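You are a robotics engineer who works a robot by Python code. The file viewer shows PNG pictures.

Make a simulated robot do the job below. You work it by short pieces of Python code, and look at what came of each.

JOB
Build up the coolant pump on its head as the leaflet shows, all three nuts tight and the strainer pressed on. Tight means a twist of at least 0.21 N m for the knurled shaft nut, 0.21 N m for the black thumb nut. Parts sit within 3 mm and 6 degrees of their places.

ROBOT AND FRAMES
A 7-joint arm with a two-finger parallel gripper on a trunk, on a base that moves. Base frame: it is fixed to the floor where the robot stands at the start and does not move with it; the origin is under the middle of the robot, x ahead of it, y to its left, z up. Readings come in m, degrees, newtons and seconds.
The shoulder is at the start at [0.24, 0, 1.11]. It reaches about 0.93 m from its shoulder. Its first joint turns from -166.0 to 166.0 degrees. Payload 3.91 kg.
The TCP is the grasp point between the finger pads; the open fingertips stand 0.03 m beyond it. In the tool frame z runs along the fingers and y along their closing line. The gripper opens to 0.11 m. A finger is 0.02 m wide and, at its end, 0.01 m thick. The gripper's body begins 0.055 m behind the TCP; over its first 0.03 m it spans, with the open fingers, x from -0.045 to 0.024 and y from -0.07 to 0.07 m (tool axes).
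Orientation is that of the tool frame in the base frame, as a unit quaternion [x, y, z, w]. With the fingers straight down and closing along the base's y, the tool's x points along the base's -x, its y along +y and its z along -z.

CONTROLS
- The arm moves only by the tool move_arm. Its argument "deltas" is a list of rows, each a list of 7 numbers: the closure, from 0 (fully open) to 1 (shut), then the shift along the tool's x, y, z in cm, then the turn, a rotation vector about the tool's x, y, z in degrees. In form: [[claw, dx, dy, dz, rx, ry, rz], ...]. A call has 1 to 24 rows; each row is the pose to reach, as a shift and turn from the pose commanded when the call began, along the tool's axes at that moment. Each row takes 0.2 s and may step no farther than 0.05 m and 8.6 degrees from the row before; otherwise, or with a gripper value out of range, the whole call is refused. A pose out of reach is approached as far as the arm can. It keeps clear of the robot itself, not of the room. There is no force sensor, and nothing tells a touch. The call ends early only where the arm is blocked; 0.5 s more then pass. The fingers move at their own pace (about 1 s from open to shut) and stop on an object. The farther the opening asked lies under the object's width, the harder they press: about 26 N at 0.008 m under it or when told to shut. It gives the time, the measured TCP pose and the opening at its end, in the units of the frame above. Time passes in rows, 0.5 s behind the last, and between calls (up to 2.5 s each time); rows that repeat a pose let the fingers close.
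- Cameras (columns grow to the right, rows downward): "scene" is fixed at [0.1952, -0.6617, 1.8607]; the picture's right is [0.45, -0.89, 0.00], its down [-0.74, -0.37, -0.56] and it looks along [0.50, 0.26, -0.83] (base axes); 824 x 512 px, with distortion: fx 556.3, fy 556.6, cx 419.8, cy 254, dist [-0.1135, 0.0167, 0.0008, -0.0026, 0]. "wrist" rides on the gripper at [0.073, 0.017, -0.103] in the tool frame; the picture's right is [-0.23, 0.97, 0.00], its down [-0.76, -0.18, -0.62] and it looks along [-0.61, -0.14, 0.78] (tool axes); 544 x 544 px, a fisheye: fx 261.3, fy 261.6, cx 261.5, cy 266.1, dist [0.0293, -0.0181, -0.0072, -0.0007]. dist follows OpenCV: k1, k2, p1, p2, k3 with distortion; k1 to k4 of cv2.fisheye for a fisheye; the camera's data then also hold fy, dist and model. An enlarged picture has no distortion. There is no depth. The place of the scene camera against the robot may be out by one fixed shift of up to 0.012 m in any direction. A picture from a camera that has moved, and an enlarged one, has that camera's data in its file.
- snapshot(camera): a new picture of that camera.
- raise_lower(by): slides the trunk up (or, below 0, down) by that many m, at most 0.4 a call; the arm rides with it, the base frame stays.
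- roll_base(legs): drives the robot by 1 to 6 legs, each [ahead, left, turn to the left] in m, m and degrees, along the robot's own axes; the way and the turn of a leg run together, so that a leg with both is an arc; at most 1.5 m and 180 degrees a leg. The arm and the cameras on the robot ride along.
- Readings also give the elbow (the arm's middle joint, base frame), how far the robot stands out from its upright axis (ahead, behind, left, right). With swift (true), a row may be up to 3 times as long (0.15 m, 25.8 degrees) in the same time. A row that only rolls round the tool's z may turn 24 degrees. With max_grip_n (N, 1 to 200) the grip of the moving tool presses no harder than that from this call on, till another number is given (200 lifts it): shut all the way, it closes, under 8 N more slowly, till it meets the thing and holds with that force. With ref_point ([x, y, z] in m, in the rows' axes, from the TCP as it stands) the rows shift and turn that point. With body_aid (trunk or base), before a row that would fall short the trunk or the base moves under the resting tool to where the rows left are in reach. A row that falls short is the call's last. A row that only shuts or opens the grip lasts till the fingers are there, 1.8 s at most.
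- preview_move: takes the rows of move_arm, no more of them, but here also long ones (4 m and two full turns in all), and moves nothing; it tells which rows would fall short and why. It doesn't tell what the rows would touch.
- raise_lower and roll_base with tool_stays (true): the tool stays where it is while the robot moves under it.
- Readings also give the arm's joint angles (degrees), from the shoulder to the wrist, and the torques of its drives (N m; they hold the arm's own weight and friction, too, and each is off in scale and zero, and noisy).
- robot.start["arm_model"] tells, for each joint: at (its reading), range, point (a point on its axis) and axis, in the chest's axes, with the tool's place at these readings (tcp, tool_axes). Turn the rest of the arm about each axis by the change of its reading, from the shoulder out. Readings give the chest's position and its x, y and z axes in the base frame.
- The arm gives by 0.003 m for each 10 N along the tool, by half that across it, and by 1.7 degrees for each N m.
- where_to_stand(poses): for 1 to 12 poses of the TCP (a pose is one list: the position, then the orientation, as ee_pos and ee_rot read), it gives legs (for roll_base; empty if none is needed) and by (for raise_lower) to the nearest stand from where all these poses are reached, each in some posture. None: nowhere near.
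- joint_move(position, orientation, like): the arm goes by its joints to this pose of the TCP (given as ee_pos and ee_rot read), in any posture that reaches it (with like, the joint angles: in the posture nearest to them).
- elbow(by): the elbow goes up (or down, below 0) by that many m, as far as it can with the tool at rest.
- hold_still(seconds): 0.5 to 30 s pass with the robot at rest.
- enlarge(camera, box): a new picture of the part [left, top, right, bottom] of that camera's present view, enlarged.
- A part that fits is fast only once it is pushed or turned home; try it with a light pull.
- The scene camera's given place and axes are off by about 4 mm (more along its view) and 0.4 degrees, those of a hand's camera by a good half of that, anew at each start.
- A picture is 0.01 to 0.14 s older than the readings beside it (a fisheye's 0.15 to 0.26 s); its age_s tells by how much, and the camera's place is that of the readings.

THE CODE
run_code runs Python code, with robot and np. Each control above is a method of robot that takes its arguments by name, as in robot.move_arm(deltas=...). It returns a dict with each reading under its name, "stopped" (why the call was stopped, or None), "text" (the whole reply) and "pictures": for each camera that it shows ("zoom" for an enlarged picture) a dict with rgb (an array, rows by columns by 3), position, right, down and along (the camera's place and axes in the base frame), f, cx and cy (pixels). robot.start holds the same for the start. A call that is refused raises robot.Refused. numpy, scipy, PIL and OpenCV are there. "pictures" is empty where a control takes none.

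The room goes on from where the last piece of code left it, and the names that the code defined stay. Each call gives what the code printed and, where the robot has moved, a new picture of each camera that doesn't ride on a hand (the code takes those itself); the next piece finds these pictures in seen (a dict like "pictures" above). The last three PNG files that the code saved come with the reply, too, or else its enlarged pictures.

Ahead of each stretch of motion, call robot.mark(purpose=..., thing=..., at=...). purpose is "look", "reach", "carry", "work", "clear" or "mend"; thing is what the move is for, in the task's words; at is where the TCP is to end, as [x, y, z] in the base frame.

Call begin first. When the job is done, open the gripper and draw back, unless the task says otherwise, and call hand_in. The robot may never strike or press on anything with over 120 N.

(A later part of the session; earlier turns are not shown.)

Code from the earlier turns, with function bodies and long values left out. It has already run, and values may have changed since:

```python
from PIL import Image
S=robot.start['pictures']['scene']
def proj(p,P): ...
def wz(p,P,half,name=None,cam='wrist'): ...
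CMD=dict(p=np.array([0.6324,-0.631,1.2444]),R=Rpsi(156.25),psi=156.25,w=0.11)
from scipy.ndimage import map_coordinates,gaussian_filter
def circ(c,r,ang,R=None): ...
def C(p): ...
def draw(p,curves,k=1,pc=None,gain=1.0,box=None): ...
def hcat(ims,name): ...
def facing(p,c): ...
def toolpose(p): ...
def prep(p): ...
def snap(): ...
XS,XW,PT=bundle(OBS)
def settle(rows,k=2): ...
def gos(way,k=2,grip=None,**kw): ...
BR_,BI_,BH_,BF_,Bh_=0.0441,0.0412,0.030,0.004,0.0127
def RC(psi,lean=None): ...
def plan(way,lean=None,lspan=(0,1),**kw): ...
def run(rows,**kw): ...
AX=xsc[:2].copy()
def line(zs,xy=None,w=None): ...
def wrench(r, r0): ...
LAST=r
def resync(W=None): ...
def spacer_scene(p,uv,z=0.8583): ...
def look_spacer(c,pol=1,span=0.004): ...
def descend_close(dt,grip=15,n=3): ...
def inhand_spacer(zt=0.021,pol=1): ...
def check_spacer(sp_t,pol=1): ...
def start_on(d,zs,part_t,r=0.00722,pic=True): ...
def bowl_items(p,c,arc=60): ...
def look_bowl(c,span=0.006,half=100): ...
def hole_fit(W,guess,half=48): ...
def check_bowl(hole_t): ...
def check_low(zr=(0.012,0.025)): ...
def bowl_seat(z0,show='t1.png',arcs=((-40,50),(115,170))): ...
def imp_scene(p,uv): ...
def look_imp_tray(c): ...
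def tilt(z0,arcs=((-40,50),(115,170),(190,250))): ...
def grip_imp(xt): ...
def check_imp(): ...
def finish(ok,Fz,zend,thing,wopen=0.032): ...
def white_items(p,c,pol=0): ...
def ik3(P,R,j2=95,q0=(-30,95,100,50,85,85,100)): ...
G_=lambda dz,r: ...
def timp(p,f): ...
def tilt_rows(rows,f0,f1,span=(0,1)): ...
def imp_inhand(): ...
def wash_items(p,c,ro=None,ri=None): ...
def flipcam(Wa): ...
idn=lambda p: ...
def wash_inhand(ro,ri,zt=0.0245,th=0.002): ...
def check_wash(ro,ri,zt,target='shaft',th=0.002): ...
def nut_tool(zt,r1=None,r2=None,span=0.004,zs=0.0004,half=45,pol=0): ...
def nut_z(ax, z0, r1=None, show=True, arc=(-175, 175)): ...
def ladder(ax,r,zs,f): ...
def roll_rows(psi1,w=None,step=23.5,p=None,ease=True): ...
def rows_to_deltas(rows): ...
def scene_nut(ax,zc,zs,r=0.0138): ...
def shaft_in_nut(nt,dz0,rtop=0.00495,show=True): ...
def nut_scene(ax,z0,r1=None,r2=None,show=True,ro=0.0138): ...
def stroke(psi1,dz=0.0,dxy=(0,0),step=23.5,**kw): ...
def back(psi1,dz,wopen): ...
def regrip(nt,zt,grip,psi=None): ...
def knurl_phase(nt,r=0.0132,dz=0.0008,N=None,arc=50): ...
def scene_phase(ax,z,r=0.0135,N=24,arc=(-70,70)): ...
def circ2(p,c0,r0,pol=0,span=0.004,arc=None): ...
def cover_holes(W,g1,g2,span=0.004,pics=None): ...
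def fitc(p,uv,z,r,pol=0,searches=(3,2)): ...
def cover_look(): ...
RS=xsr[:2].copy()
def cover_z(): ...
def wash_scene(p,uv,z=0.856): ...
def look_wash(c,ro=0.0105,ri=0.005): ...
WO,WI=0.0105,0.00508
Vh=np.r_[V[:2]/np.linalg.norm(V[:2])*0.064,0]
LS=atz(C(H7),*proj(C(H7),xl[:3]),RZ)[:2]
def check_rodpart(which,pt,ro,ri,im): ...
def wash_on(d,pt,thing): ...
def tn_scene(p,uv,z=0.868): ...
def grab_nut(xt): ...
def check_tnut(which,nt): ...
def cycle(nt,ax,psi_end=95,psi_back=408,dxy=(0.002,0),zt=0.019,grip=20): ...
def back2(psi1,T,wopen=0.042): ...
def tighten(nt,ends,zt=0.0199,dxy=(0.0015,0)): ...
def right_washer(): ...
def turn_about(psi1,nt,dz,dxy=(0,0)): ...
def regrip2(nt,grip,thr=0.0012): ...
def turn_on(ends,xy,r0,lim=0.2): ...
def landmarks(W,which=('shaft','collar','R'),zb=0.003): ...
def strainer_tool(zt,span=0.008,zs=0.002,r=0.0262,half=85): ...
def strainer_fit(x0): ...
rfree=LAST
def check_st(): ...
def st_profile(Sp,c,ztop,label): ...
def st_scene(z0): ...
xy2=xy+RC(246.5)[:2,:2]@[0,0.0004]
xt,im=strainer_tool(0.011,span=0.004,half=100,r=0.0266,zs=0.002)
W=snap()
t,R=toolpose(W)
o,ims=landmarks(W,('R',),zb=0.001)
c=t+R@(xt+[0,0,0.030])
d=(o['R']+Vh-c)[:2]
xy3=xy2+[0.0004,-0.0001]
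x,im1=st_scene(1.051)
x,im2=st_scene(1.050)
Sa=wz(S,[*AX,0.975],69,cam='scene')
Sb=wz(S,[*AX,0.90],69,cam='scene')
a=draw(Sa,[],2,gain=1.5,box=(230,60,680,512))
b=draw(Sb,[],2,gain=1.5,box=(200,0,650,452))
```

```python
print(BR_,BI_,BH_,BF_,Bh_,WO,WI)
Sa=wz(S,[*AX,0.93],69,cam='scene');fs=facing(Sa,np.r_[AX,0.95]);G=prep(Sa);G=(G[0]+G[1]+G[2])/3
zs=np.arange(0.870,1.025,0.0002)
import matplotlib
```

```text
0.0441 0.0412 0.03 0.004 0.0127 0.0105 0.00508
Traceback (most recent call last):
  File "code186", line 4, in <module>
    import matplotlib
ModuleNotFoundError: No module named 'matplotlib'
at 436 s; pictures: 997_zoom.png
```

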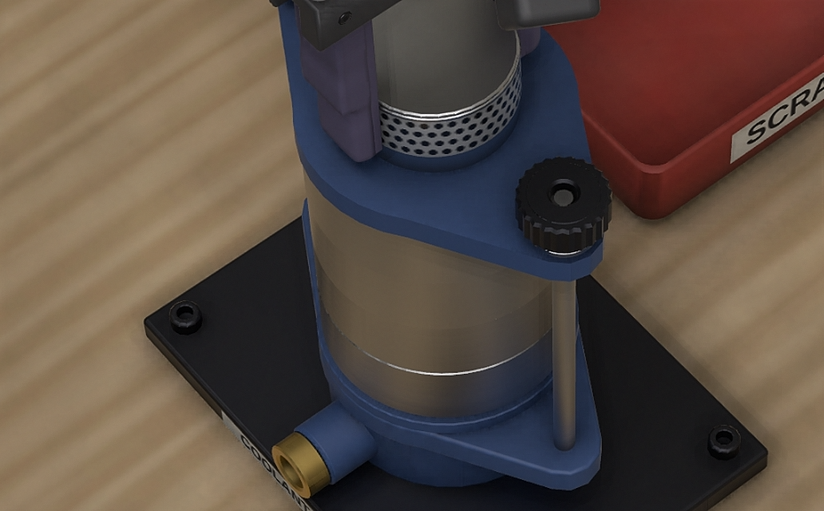

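```python
Sa=wz(S,[*AX,0.93],69,cam='scene');fs=facing(Sa,np.r_[AX,0.95])
zs=np.arange(1.025,0.865,-0.0002);an=np.arange(fs-85,fs+85,0.25)
U=np.array([proj(C(Sa),circ(np.r_[AX,z],BR_,an)) for z in zs])
img=np.stack([map_coordinates(Sa['rgb'][...,c].astype(float),[U[...,1],U[...,0]],order=1) for c in range(3)],-1)
g=img.mean(-1);d=np.gradient(gaussian_filter(g,(1.5,8)),axis=0)
vis=np.clip(128+d*120,0,255).astype(np.uint8)
hcat([Image.fromarray(np.clip(255*(img/255)**0.7,0,255).astype(np.uint8)),Image.fromarray(vis).convert('RGB')],'t1.png')
m=np.abs(d[:,120:480]).mean(1)
from scipy.signal import find_peaks
pk,_=find_peaks(m,prominence=0.03);print([(round(zs[i]*1000,1),round(m[i],2)) for i in pk])
```

```text
[(np.float64(1024.4), np.float64(0.17)), (np.float64(1021.0), np.float64(0.17)), (np.float64(1015.0), np.float64(0.75)), (np.float64(1005.0), np.float64(1.43)), (np.float64(994.0), np.float64(0.15)), (np.float64(986.6), np.float64(0.12)), (np.float64(981.6), np.float64(0.1)), (np.float64(980.2), np.float64(0.19)), (np.float64(977.6), np.float64(0.1)), (np.float64(974.8), np.float64(0.08)), (np.float64(957.4), np.float64(0.06)), (np.float64(953.4), np.float64(0.49)), (np.float64(949.2), np.float64(0.09)), (np.float64(946.4), np.float64(0.08)), (np.float64(944.8), np.float64(0.07)), (np.float64(942.8), np.float64(0.08)), (np.float64(937.8), np.float64(0.08)), (np.float64(932.2), np.float64(0.11)), (np.float64(931.0), np.float64(0.08)), (np.float64(928.0), np.float64(0.86)), (np.float64(926.6), np.float64(14.47)), (np.float64(925.2), np.float64(15.48)), (np.float64(924.0), np.float64(1.02)), (np.float64(920.8), np.float64(0.12)), (np.float64(919.8), np.float64(0.13)), (np.float64(916.2), np.float64(0.09)), (np.float64(915.2), np.float64(0.1)), (np.float64(906.8), np.float64(0.25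)), (np.float64(902.0), np.float64(0.21)), (np.float64(898.6), np.float64(1.06)), (np.float64(897.2), np.float64(0.61)), (np.float64(894.4), np.float64(4.22)), (np.float64(893.0), np.float64(4.3)), (np.float64(888.0), np.float64(1.39)), (np.float64(886.8), np.float64(1.33)), (np.float64(876.4), np.float64(0.77)), (np.float64(867.0), np.float64(0.21))]
at 436 s; pictures: t1.png
```

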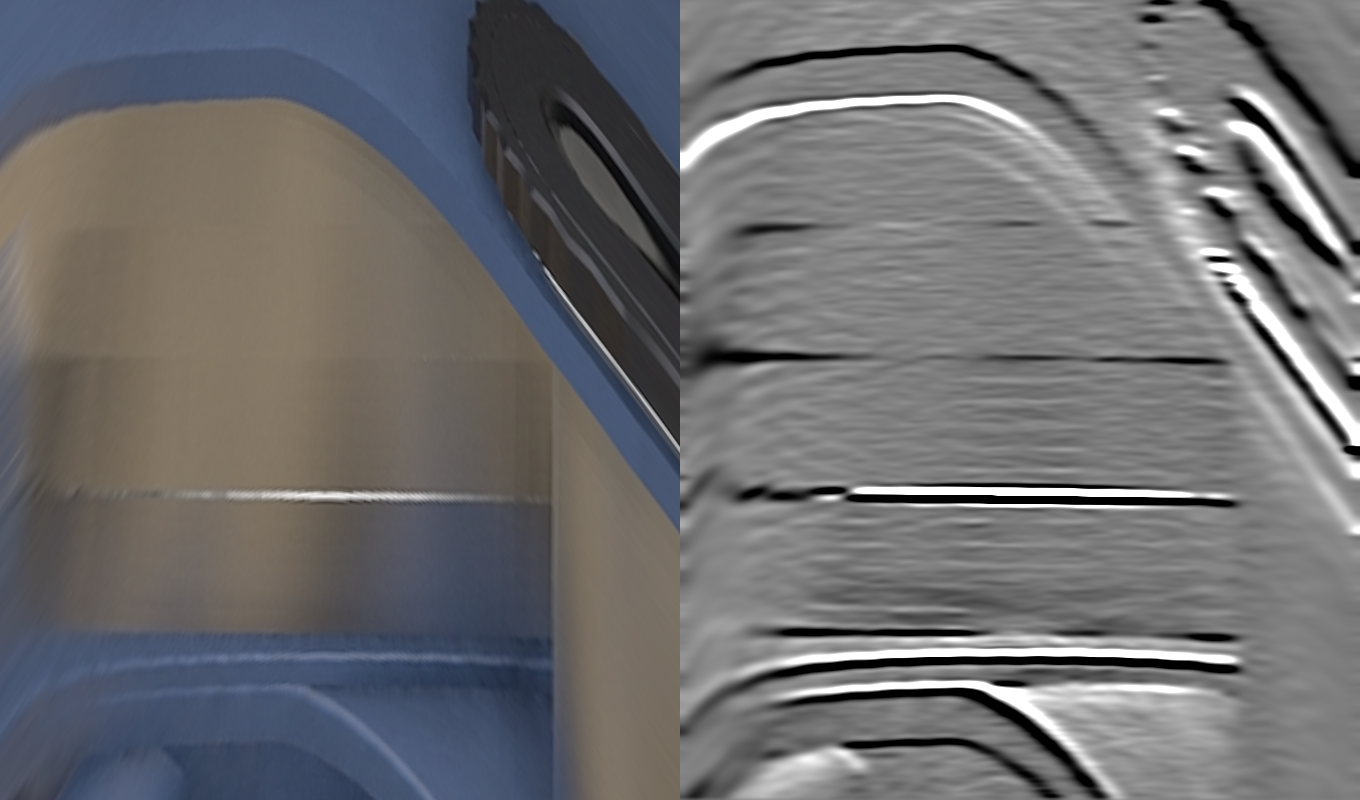

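```python
robot.mark(purpose='work',thing='strainer: press it onto the collar',at=[xy3[0],xy3[1],1.056])
r=run(line([1.054,1.0515,1.0498,1.0498,1.0498],xy3))
print('press',wrench(LAST,rfree));x,im1=st_scene(1.048)
robot.mark(purpose='work',thing='strainer: try it with a light pull',at=[xy3[0],xy3[1],1.061])
r=run(line([1.053,1.0552],xy3))
r=run(line([1.0552,1.0552,1.057,1.059,1.061,1.061,1.061],xy3),max_grip_n=4)
print('pull',wrench(LAST,rfree));x,im2=st_scene(1.050)
xt,im=strainer_tool(0.012,span=0.005,half=100,r=0.0266,zs=0.004)
hcat([im1,im2],'t1.png')
```

```text
t=437.4 pos=[ 0.7447 -0.3394  1.0577] err_mm=[0.6 0.2 7.9] drot=[-0.19 -0.13  0.24] psi=246.5 open=0.0535 elbow=[-0.02  0.36  1.26] q=[-47.0, 102.9, 76.6, 138.8, 71.7, 89.0, -3.2] tq=[0.61, 6.51, -1.48, 0.07, -0.08, -0.35, -0.06] chest z=1.1694 stopped=None
press [ 1.7119  0.1605 12.7707]
strainer top 1047.52656203166 0.29 59
t=438.0 pos=[ 0.7449 -0.3395  1.0578] err_mm=[0.8 0.1 2.6] drot=[-0.19 -0.13  0.24] psi=246.5 open=0.0535 elbow=[-0.02  0.36  1.26] q=[-47.0, 102.9, 76.5, 138.8, 71.6, 89.0, -3.2] tq=[0.13, 7.39, -4.17, -1.75, -0.06, -0.22, 0.03] chest z=1.1689 stopped=None
t=439.6 pos=[ 0.7447 -0.3392  1.0605] err_mm=[ 0.6  0.4 -0.5] drot=[ 0.03 -0.25  0.09] psi=246.5 open=0.0537 elbow=[-0.02  0.36  1.26] q=[-47.1, 103.1, 75.9, 138.7, 71.0, 89.3, -2.9] tq=[0.17, 8.08, -5.7, -2.9, 0.32, -0.11, -0.11] chest z=1.1681 stopped=None
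pull [-0.7223  0.1509 -2.6883]
strainer top 1047.739247243942 0.21 60
strainer in tool [ 0.3483 -0.1997 13.5337] 26.59734899909068 0.18 99
at 440 s; pictures: scene, t1.png
```

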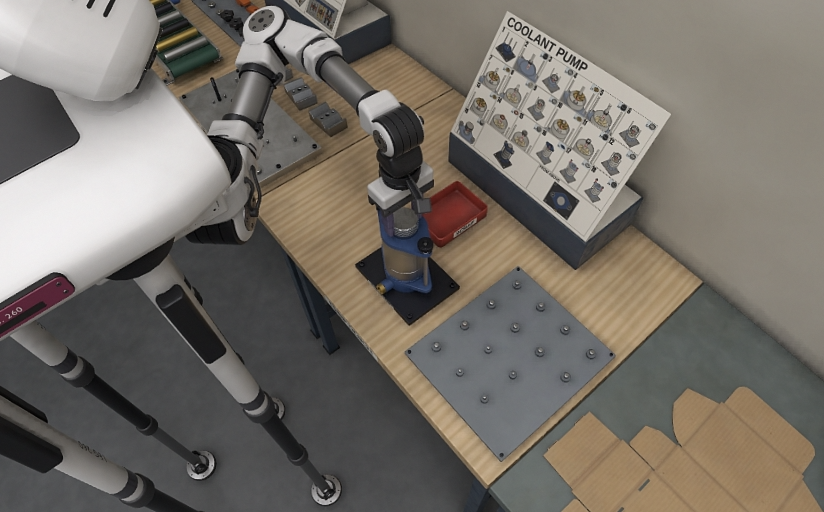

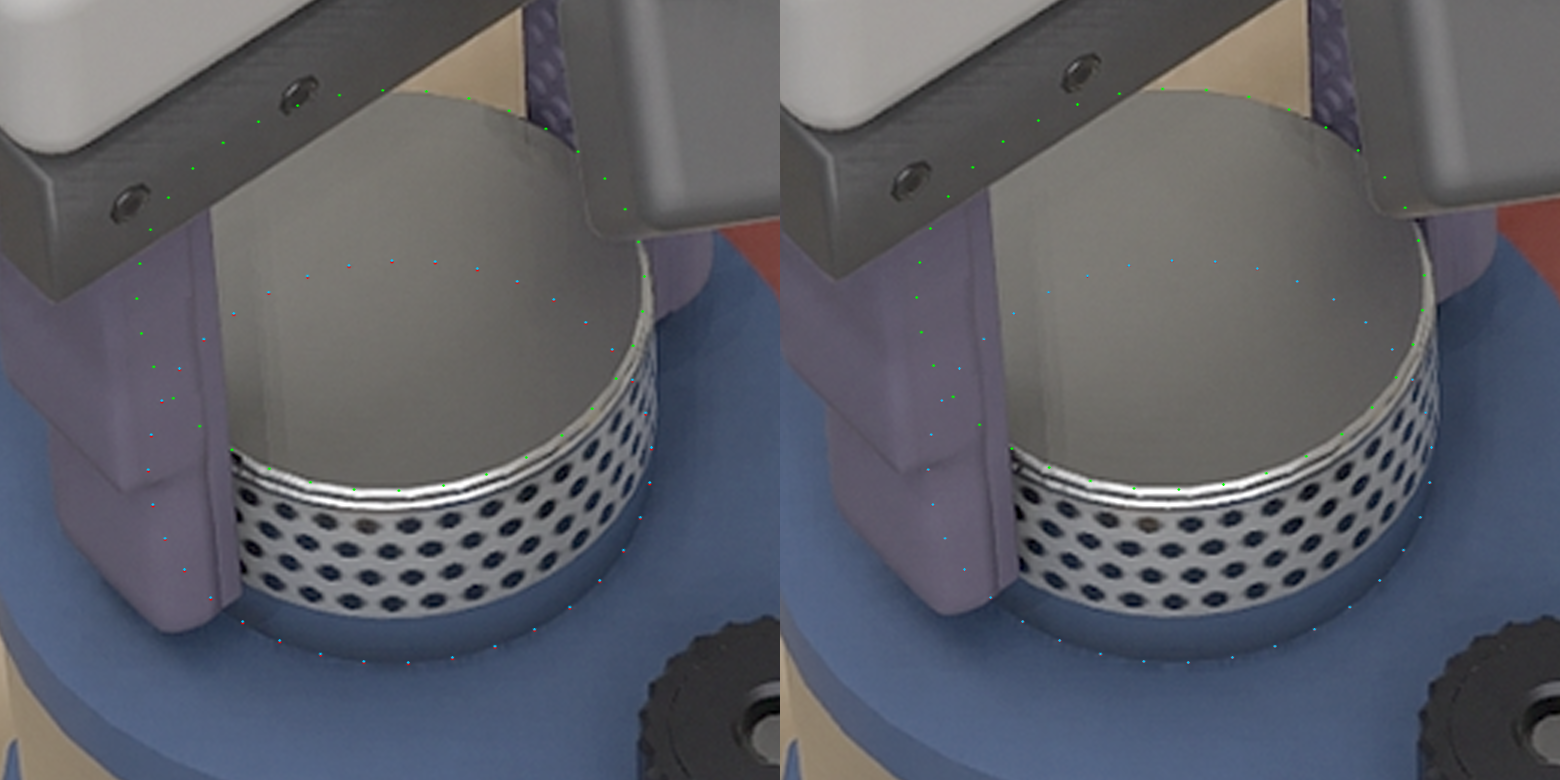

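```python
robot.mark(purpose='clear',thing='strainer',at=[xy3[0],xy3[1],1.092])
run(line([1.061],xy3,w=0.066))
TR=np.array([0.7190,-0.3992,1.0545])
robot.mark(purpose='reach',thing='black thumb nut on the right rod',at=list(TR))
rows=plan([[xy3[0],xy3[1],1.094],[TR[0],TR[1],1.094],TR],psi=258,blend=0.012)
N=len(rows);rows=[(p,R,(0.066 if np.linalg.norm(p[:2]-xy3)<0.004 and p[2]<1.088 else 0.044),ps,l) for p,R,w,ps,l in rows]
print([ (np.round(r_[0],3).tolist(),r_[2]) for r_ in rows])
r=run(settle(rows,1),max_grip_n=200)
nt,im=nut_tool(0.020,zs=0.001)
z,im2=nut_scene(RS,1.038);x,im3=st_scene(1.048)
hcat([im,im2,im3],'t1.png')
```

```text
t=440.4 pos=[ 0.745  -0.3401  1.0615] err_mm=[ 0.9 -0.5  0.5] drot=[ 0.03 -0.25  0.09] psi=246.5 open=0.0657 elbow=[-0.02  0.36  1.26] q=[-47.1, 103.2, 75.8, 138.6, 70.8, 89.4, -2.9] tq=[0.05, 7.98, -4.79, -2.49, 0.01, -0.02, -0.04] chest z=1.1683 stopped=None
[([0.744, -0.34, 1.082], 0.066), ([0.73, -0.372, 1.094], 0.044), ([0.719, -0.399, 1.076], 0.044), ([0.719, -0.399, 1.054], 0.044)]
t=441.8 pos=[ 0.7192 -0.4003  1.0555] err_mm=[ 0.2 -1.1  1. ] drot=[-0.05 -0.48 -0.02] psi=258.0 open=0.044 elbow=[0.02 0.29 1.29] q=[-34.6, 108.0, 81.0, 133.3, 71.2, 84.2, -20.4] tq=[-0.69, 7.49, -5.27, -2.13, 0.14, -0.09, 0.07] chest z=1.1682 stopped=None
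nut in tool [-2.0187  0.894  20.1695] 0.29 132
nut top z 1037.69 0.29 83
strainer top 1052.4306203951037 0.42 11
at 442 s; pictures: scene, t1.png
```

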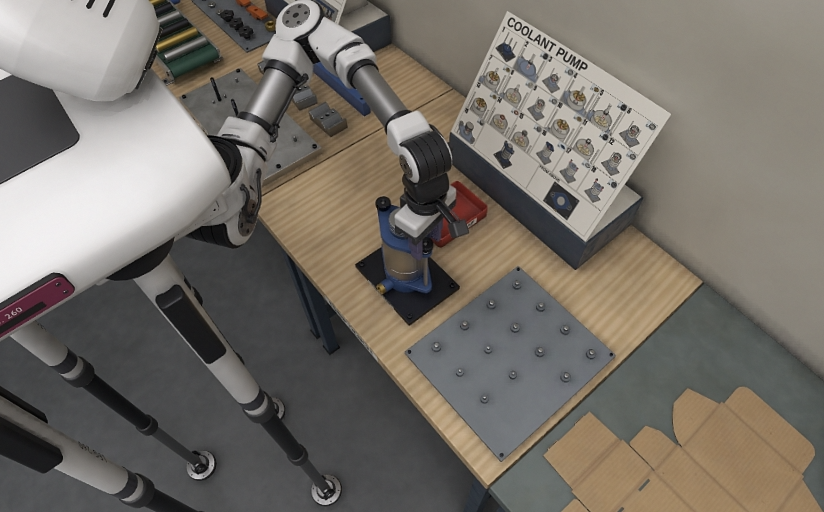

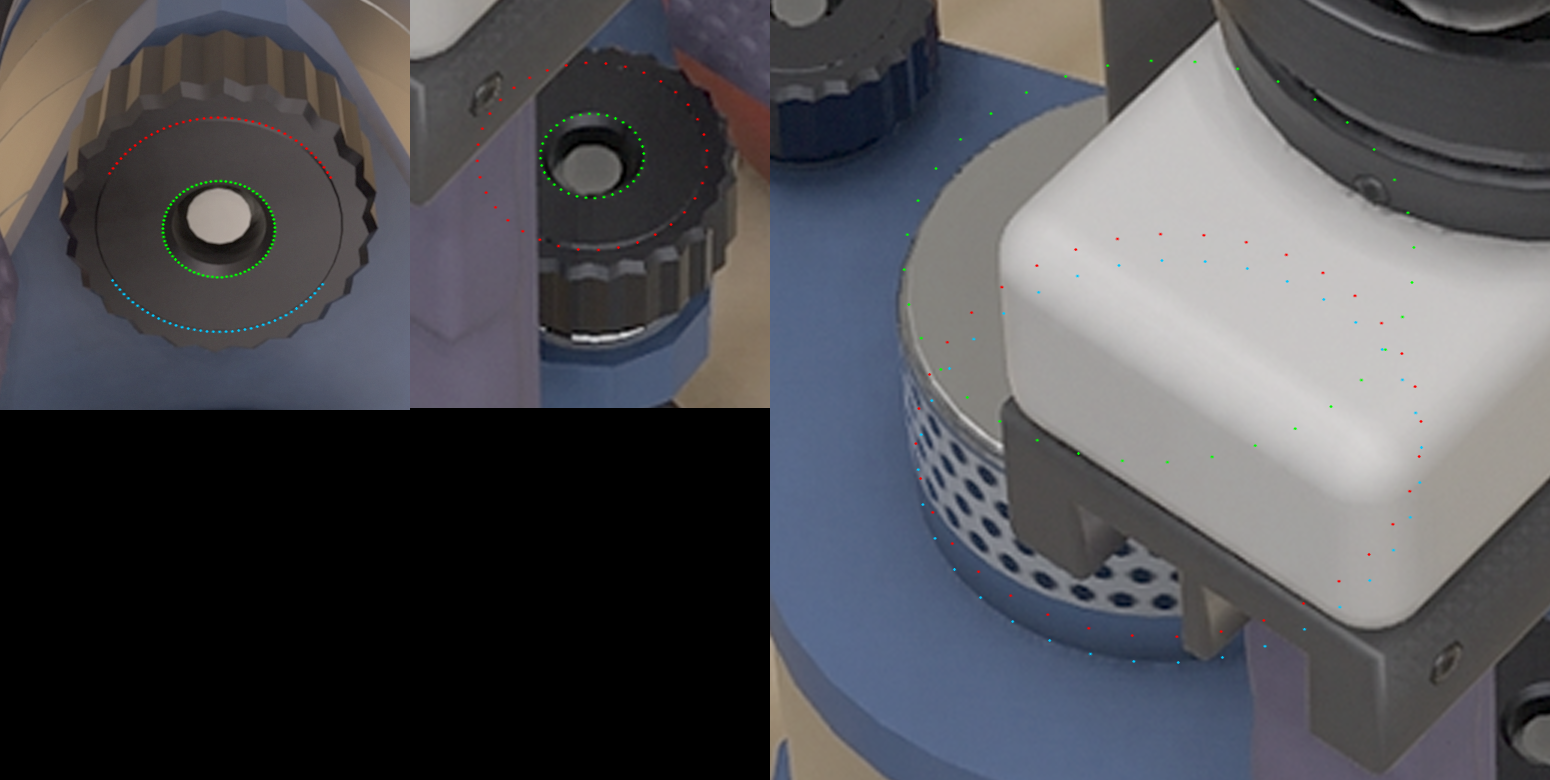

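```python
robot.mark(purpose='work',thing='black thumb nut on the right rod: check that it is tight',at=list(TR))
regrip2(nt,200);r0=LAST
nt1,im1=nut_tool(0.020);z,ims1=nut_scene(RS,1.038)
r=run([(CMD['p'],RC(a),0.0,a,0.0) for a in (253,248,248)]);print('twist',r['joint torques'][6],wrench(r,r0))
nt2,im2=nut_tool(0.020);z,ims2=nut_scene(RS,1.038)
hcat([im1,im2,ims1,ims2],'t1.png')
```

```text
nut in tool [ 0.8522 -0.1487 19.3916] 0.26 146
nut top z 1037.79 0.34 64
t=443.9 pos=[ 0.7202 -0.3976  1.0558] err_mm=[ 1.6 -0.1  1.3] drot=[-0.06 -0.32  0.4 ] psi=248.0 open=0.0291 elbow=[0.02 0.3  1.28] q=[-34.9, 106.6, 80.3, 133.6, 71.6, 85.4, -11.0] tq=[0.89, 8.01, -5.32, -2.58, 0.14, 0.11, 0.24] chest z=1.1682 stopped=None
twist 0.24 [ 0.9203 -0.6096 -0.4475]
nut in tool [ 0.3664 -0.1238 19.3517] 0.24 136
nut top z 1037.74 0.3 87
at 444 s; pictures: scene, t1.png
```

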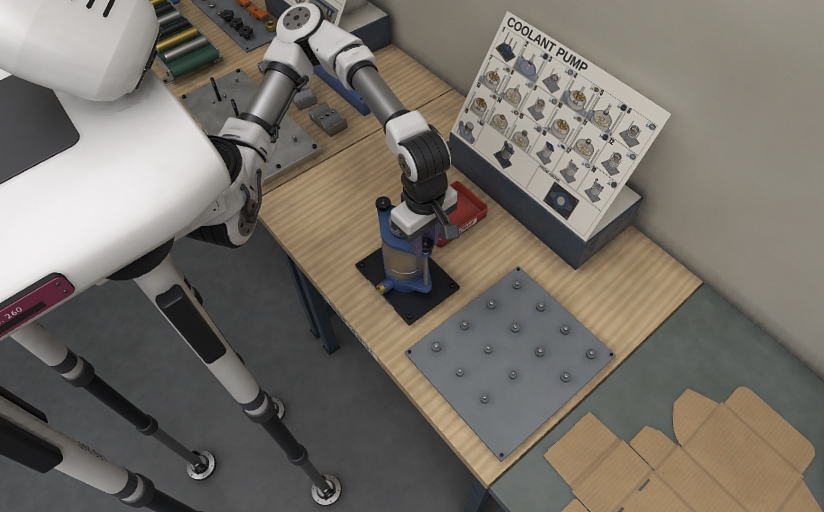

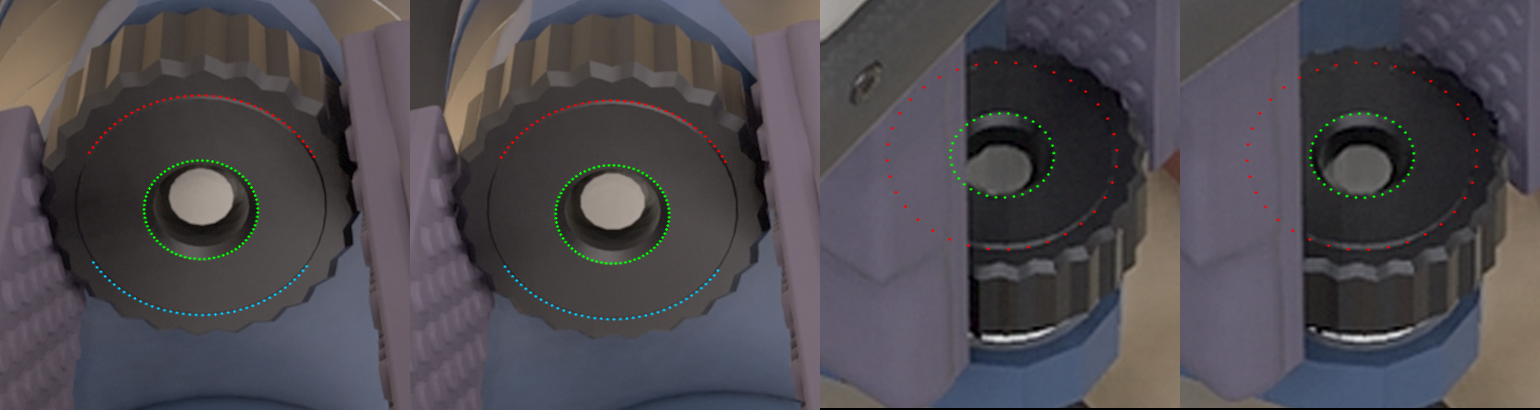

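```python
p=CMD['p'].copy();E=np.array([0.70,-0.30,1.21])
robot.mark(purpose='clear',thing='finished pump',at=list(E))
run(line([p[2]],w=0.046))
r=gos([[p[0],p[1],1.13],E],psi=246.5,blend=0.03,k=1)
x,im3=st_scene(1.048);zl,iml=nut_scene(LS,1.038);zr,imr=nut_scene(RS,1.038)
Sa=wz(S,[*AX,0.965],100,cam='scene');W=snap()
hcat([Image.fromarray(Sa['rgb']),Image.fromarray(W['rgb'])],'t2.png')
hcat([im3,iml,imr],'t1.png')
```

```text
t=444.7 pos=[ 0.7202 -0.3976  1.0558] err_mm=[ 1.6 -0.1  1.3] drot=[-0.06 -0.32  0.4 ] psi=248.0 open=0.0462 elbow=[0.02 0.3  1.28] q=[-34.9, 106.6, 80.4, 133.6, 71.6, 85.4, -10.9] tq=[0.07, 8.0, -5.34, -2.22, 0.0, -0.05, -0.02] chest z=1.1682 stopped=None
t=446.6 pos=[ 0.7    -0.3015  1.208 ] err_mm=[ 0.  -1.5 -2. ] drot=[0.   0.   0.09] psi=246.5 open=0.0462 elbow=[-0.05  0.36  1.31] q=[-49.9, 109.9, 48.8, 133.7, 46.5, 102.3, -6.2] tq=[0.72, 7.0, -3.8, -4.95, -0.12, 0.05, -0.06] chest z=1.1687 stopped=None
strainer top 1047.8635001048651 0.25 59
nut top z 1037.83 0.31 82
nut top z 1037.72 0.23 78
at 447 s; pictures: scene, t2.png, t1.png
```

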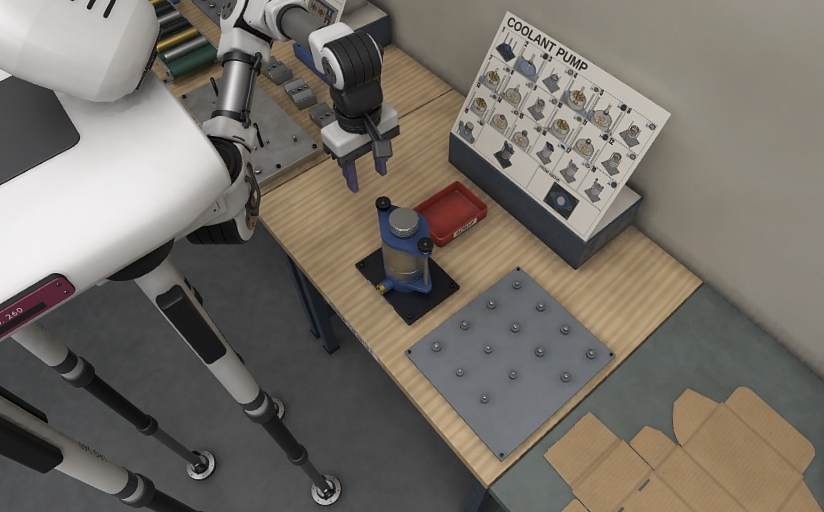

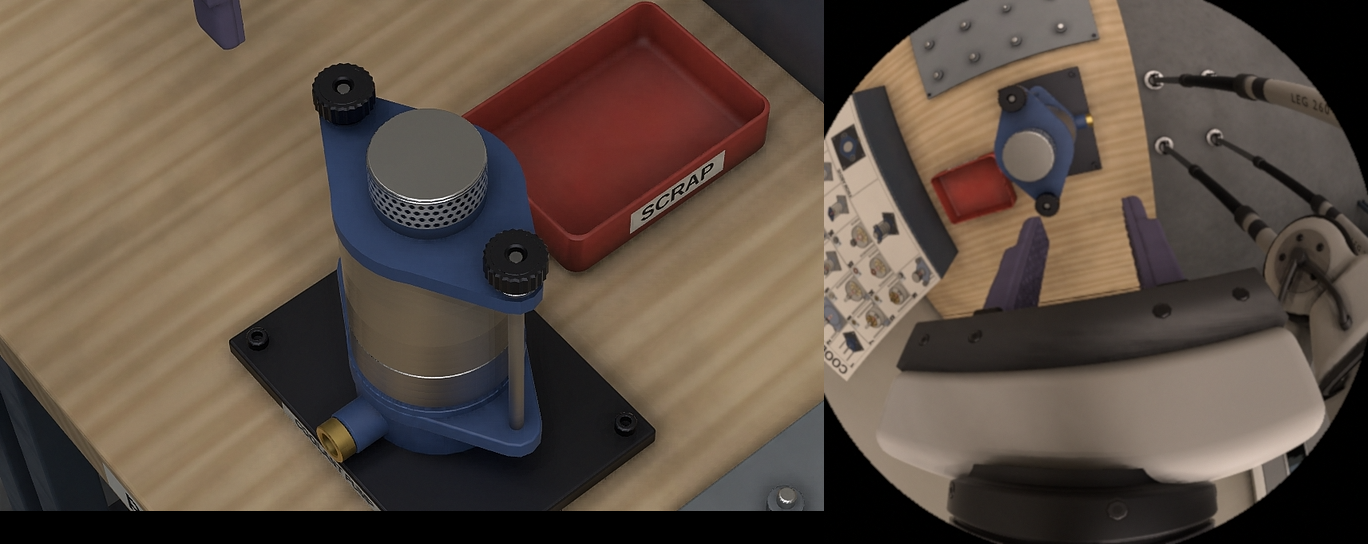

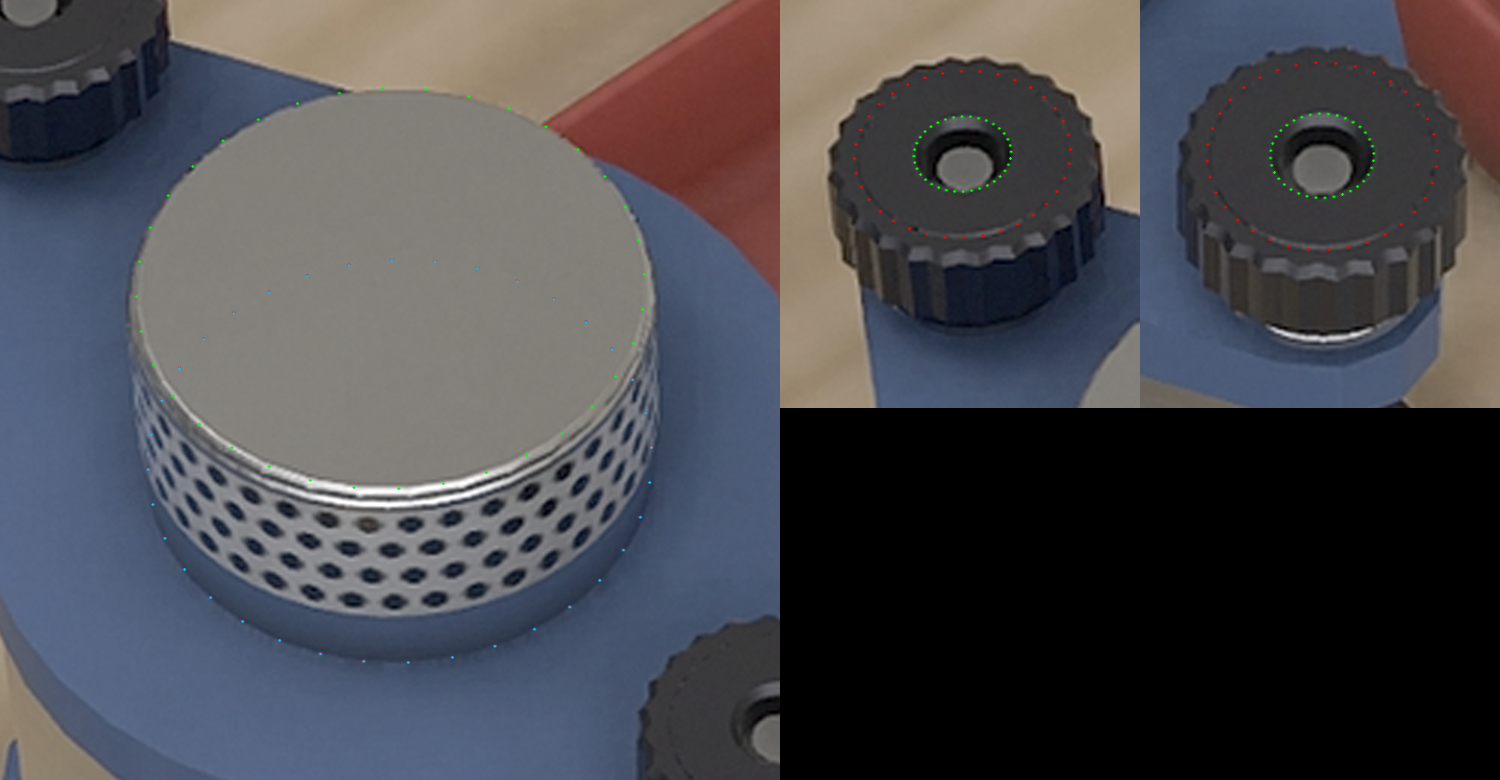

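```python
N=robot.snapshot(camera='scene')['pictures']['scene']
a=S['rgb'].astype(float);b=N['rgb'].astype(float);b*=np.median(a,axis=(0,1))/np.median(b,axis=(0,1))
d=np.clip(np.abs(gaussian_filter(a-b,(1,1,0)))*4,0,255).astype(np.uint8)
hcat([Image.fromarray(S['rgb']),Image.fromarray(d)],'t1.png')
```

```text
at 447 s; pictures: t1.png
```

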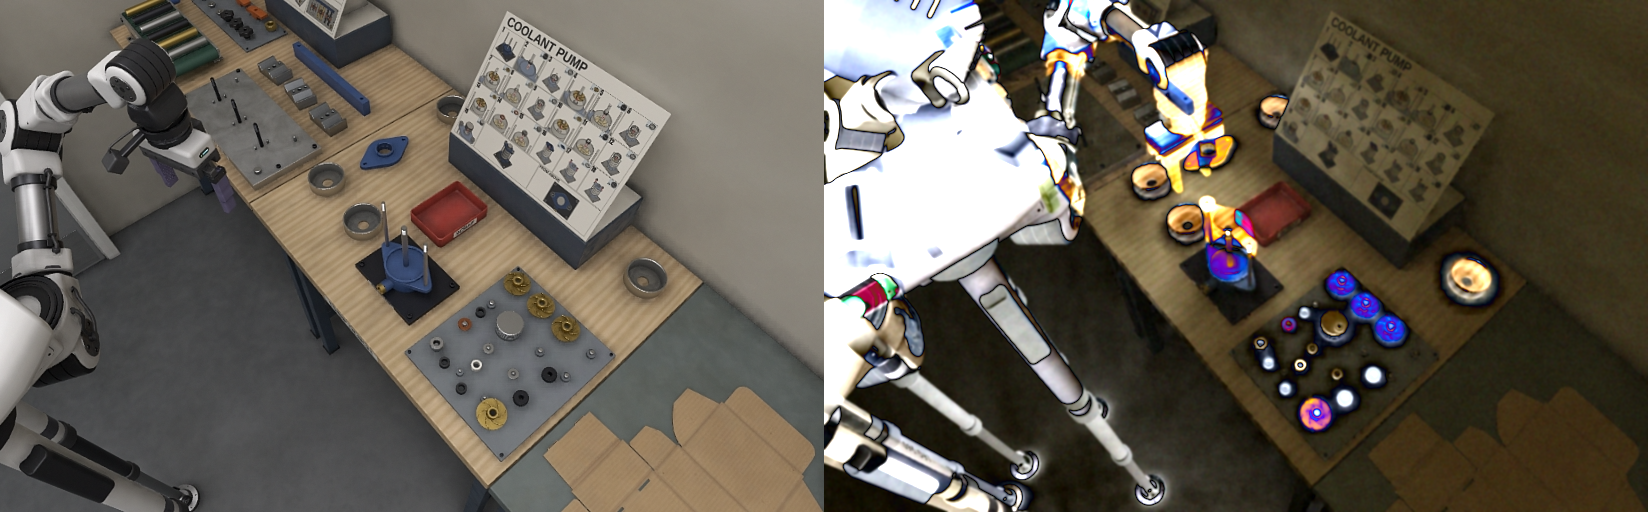

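Request:
hand_in()

```text
Handed in.
```

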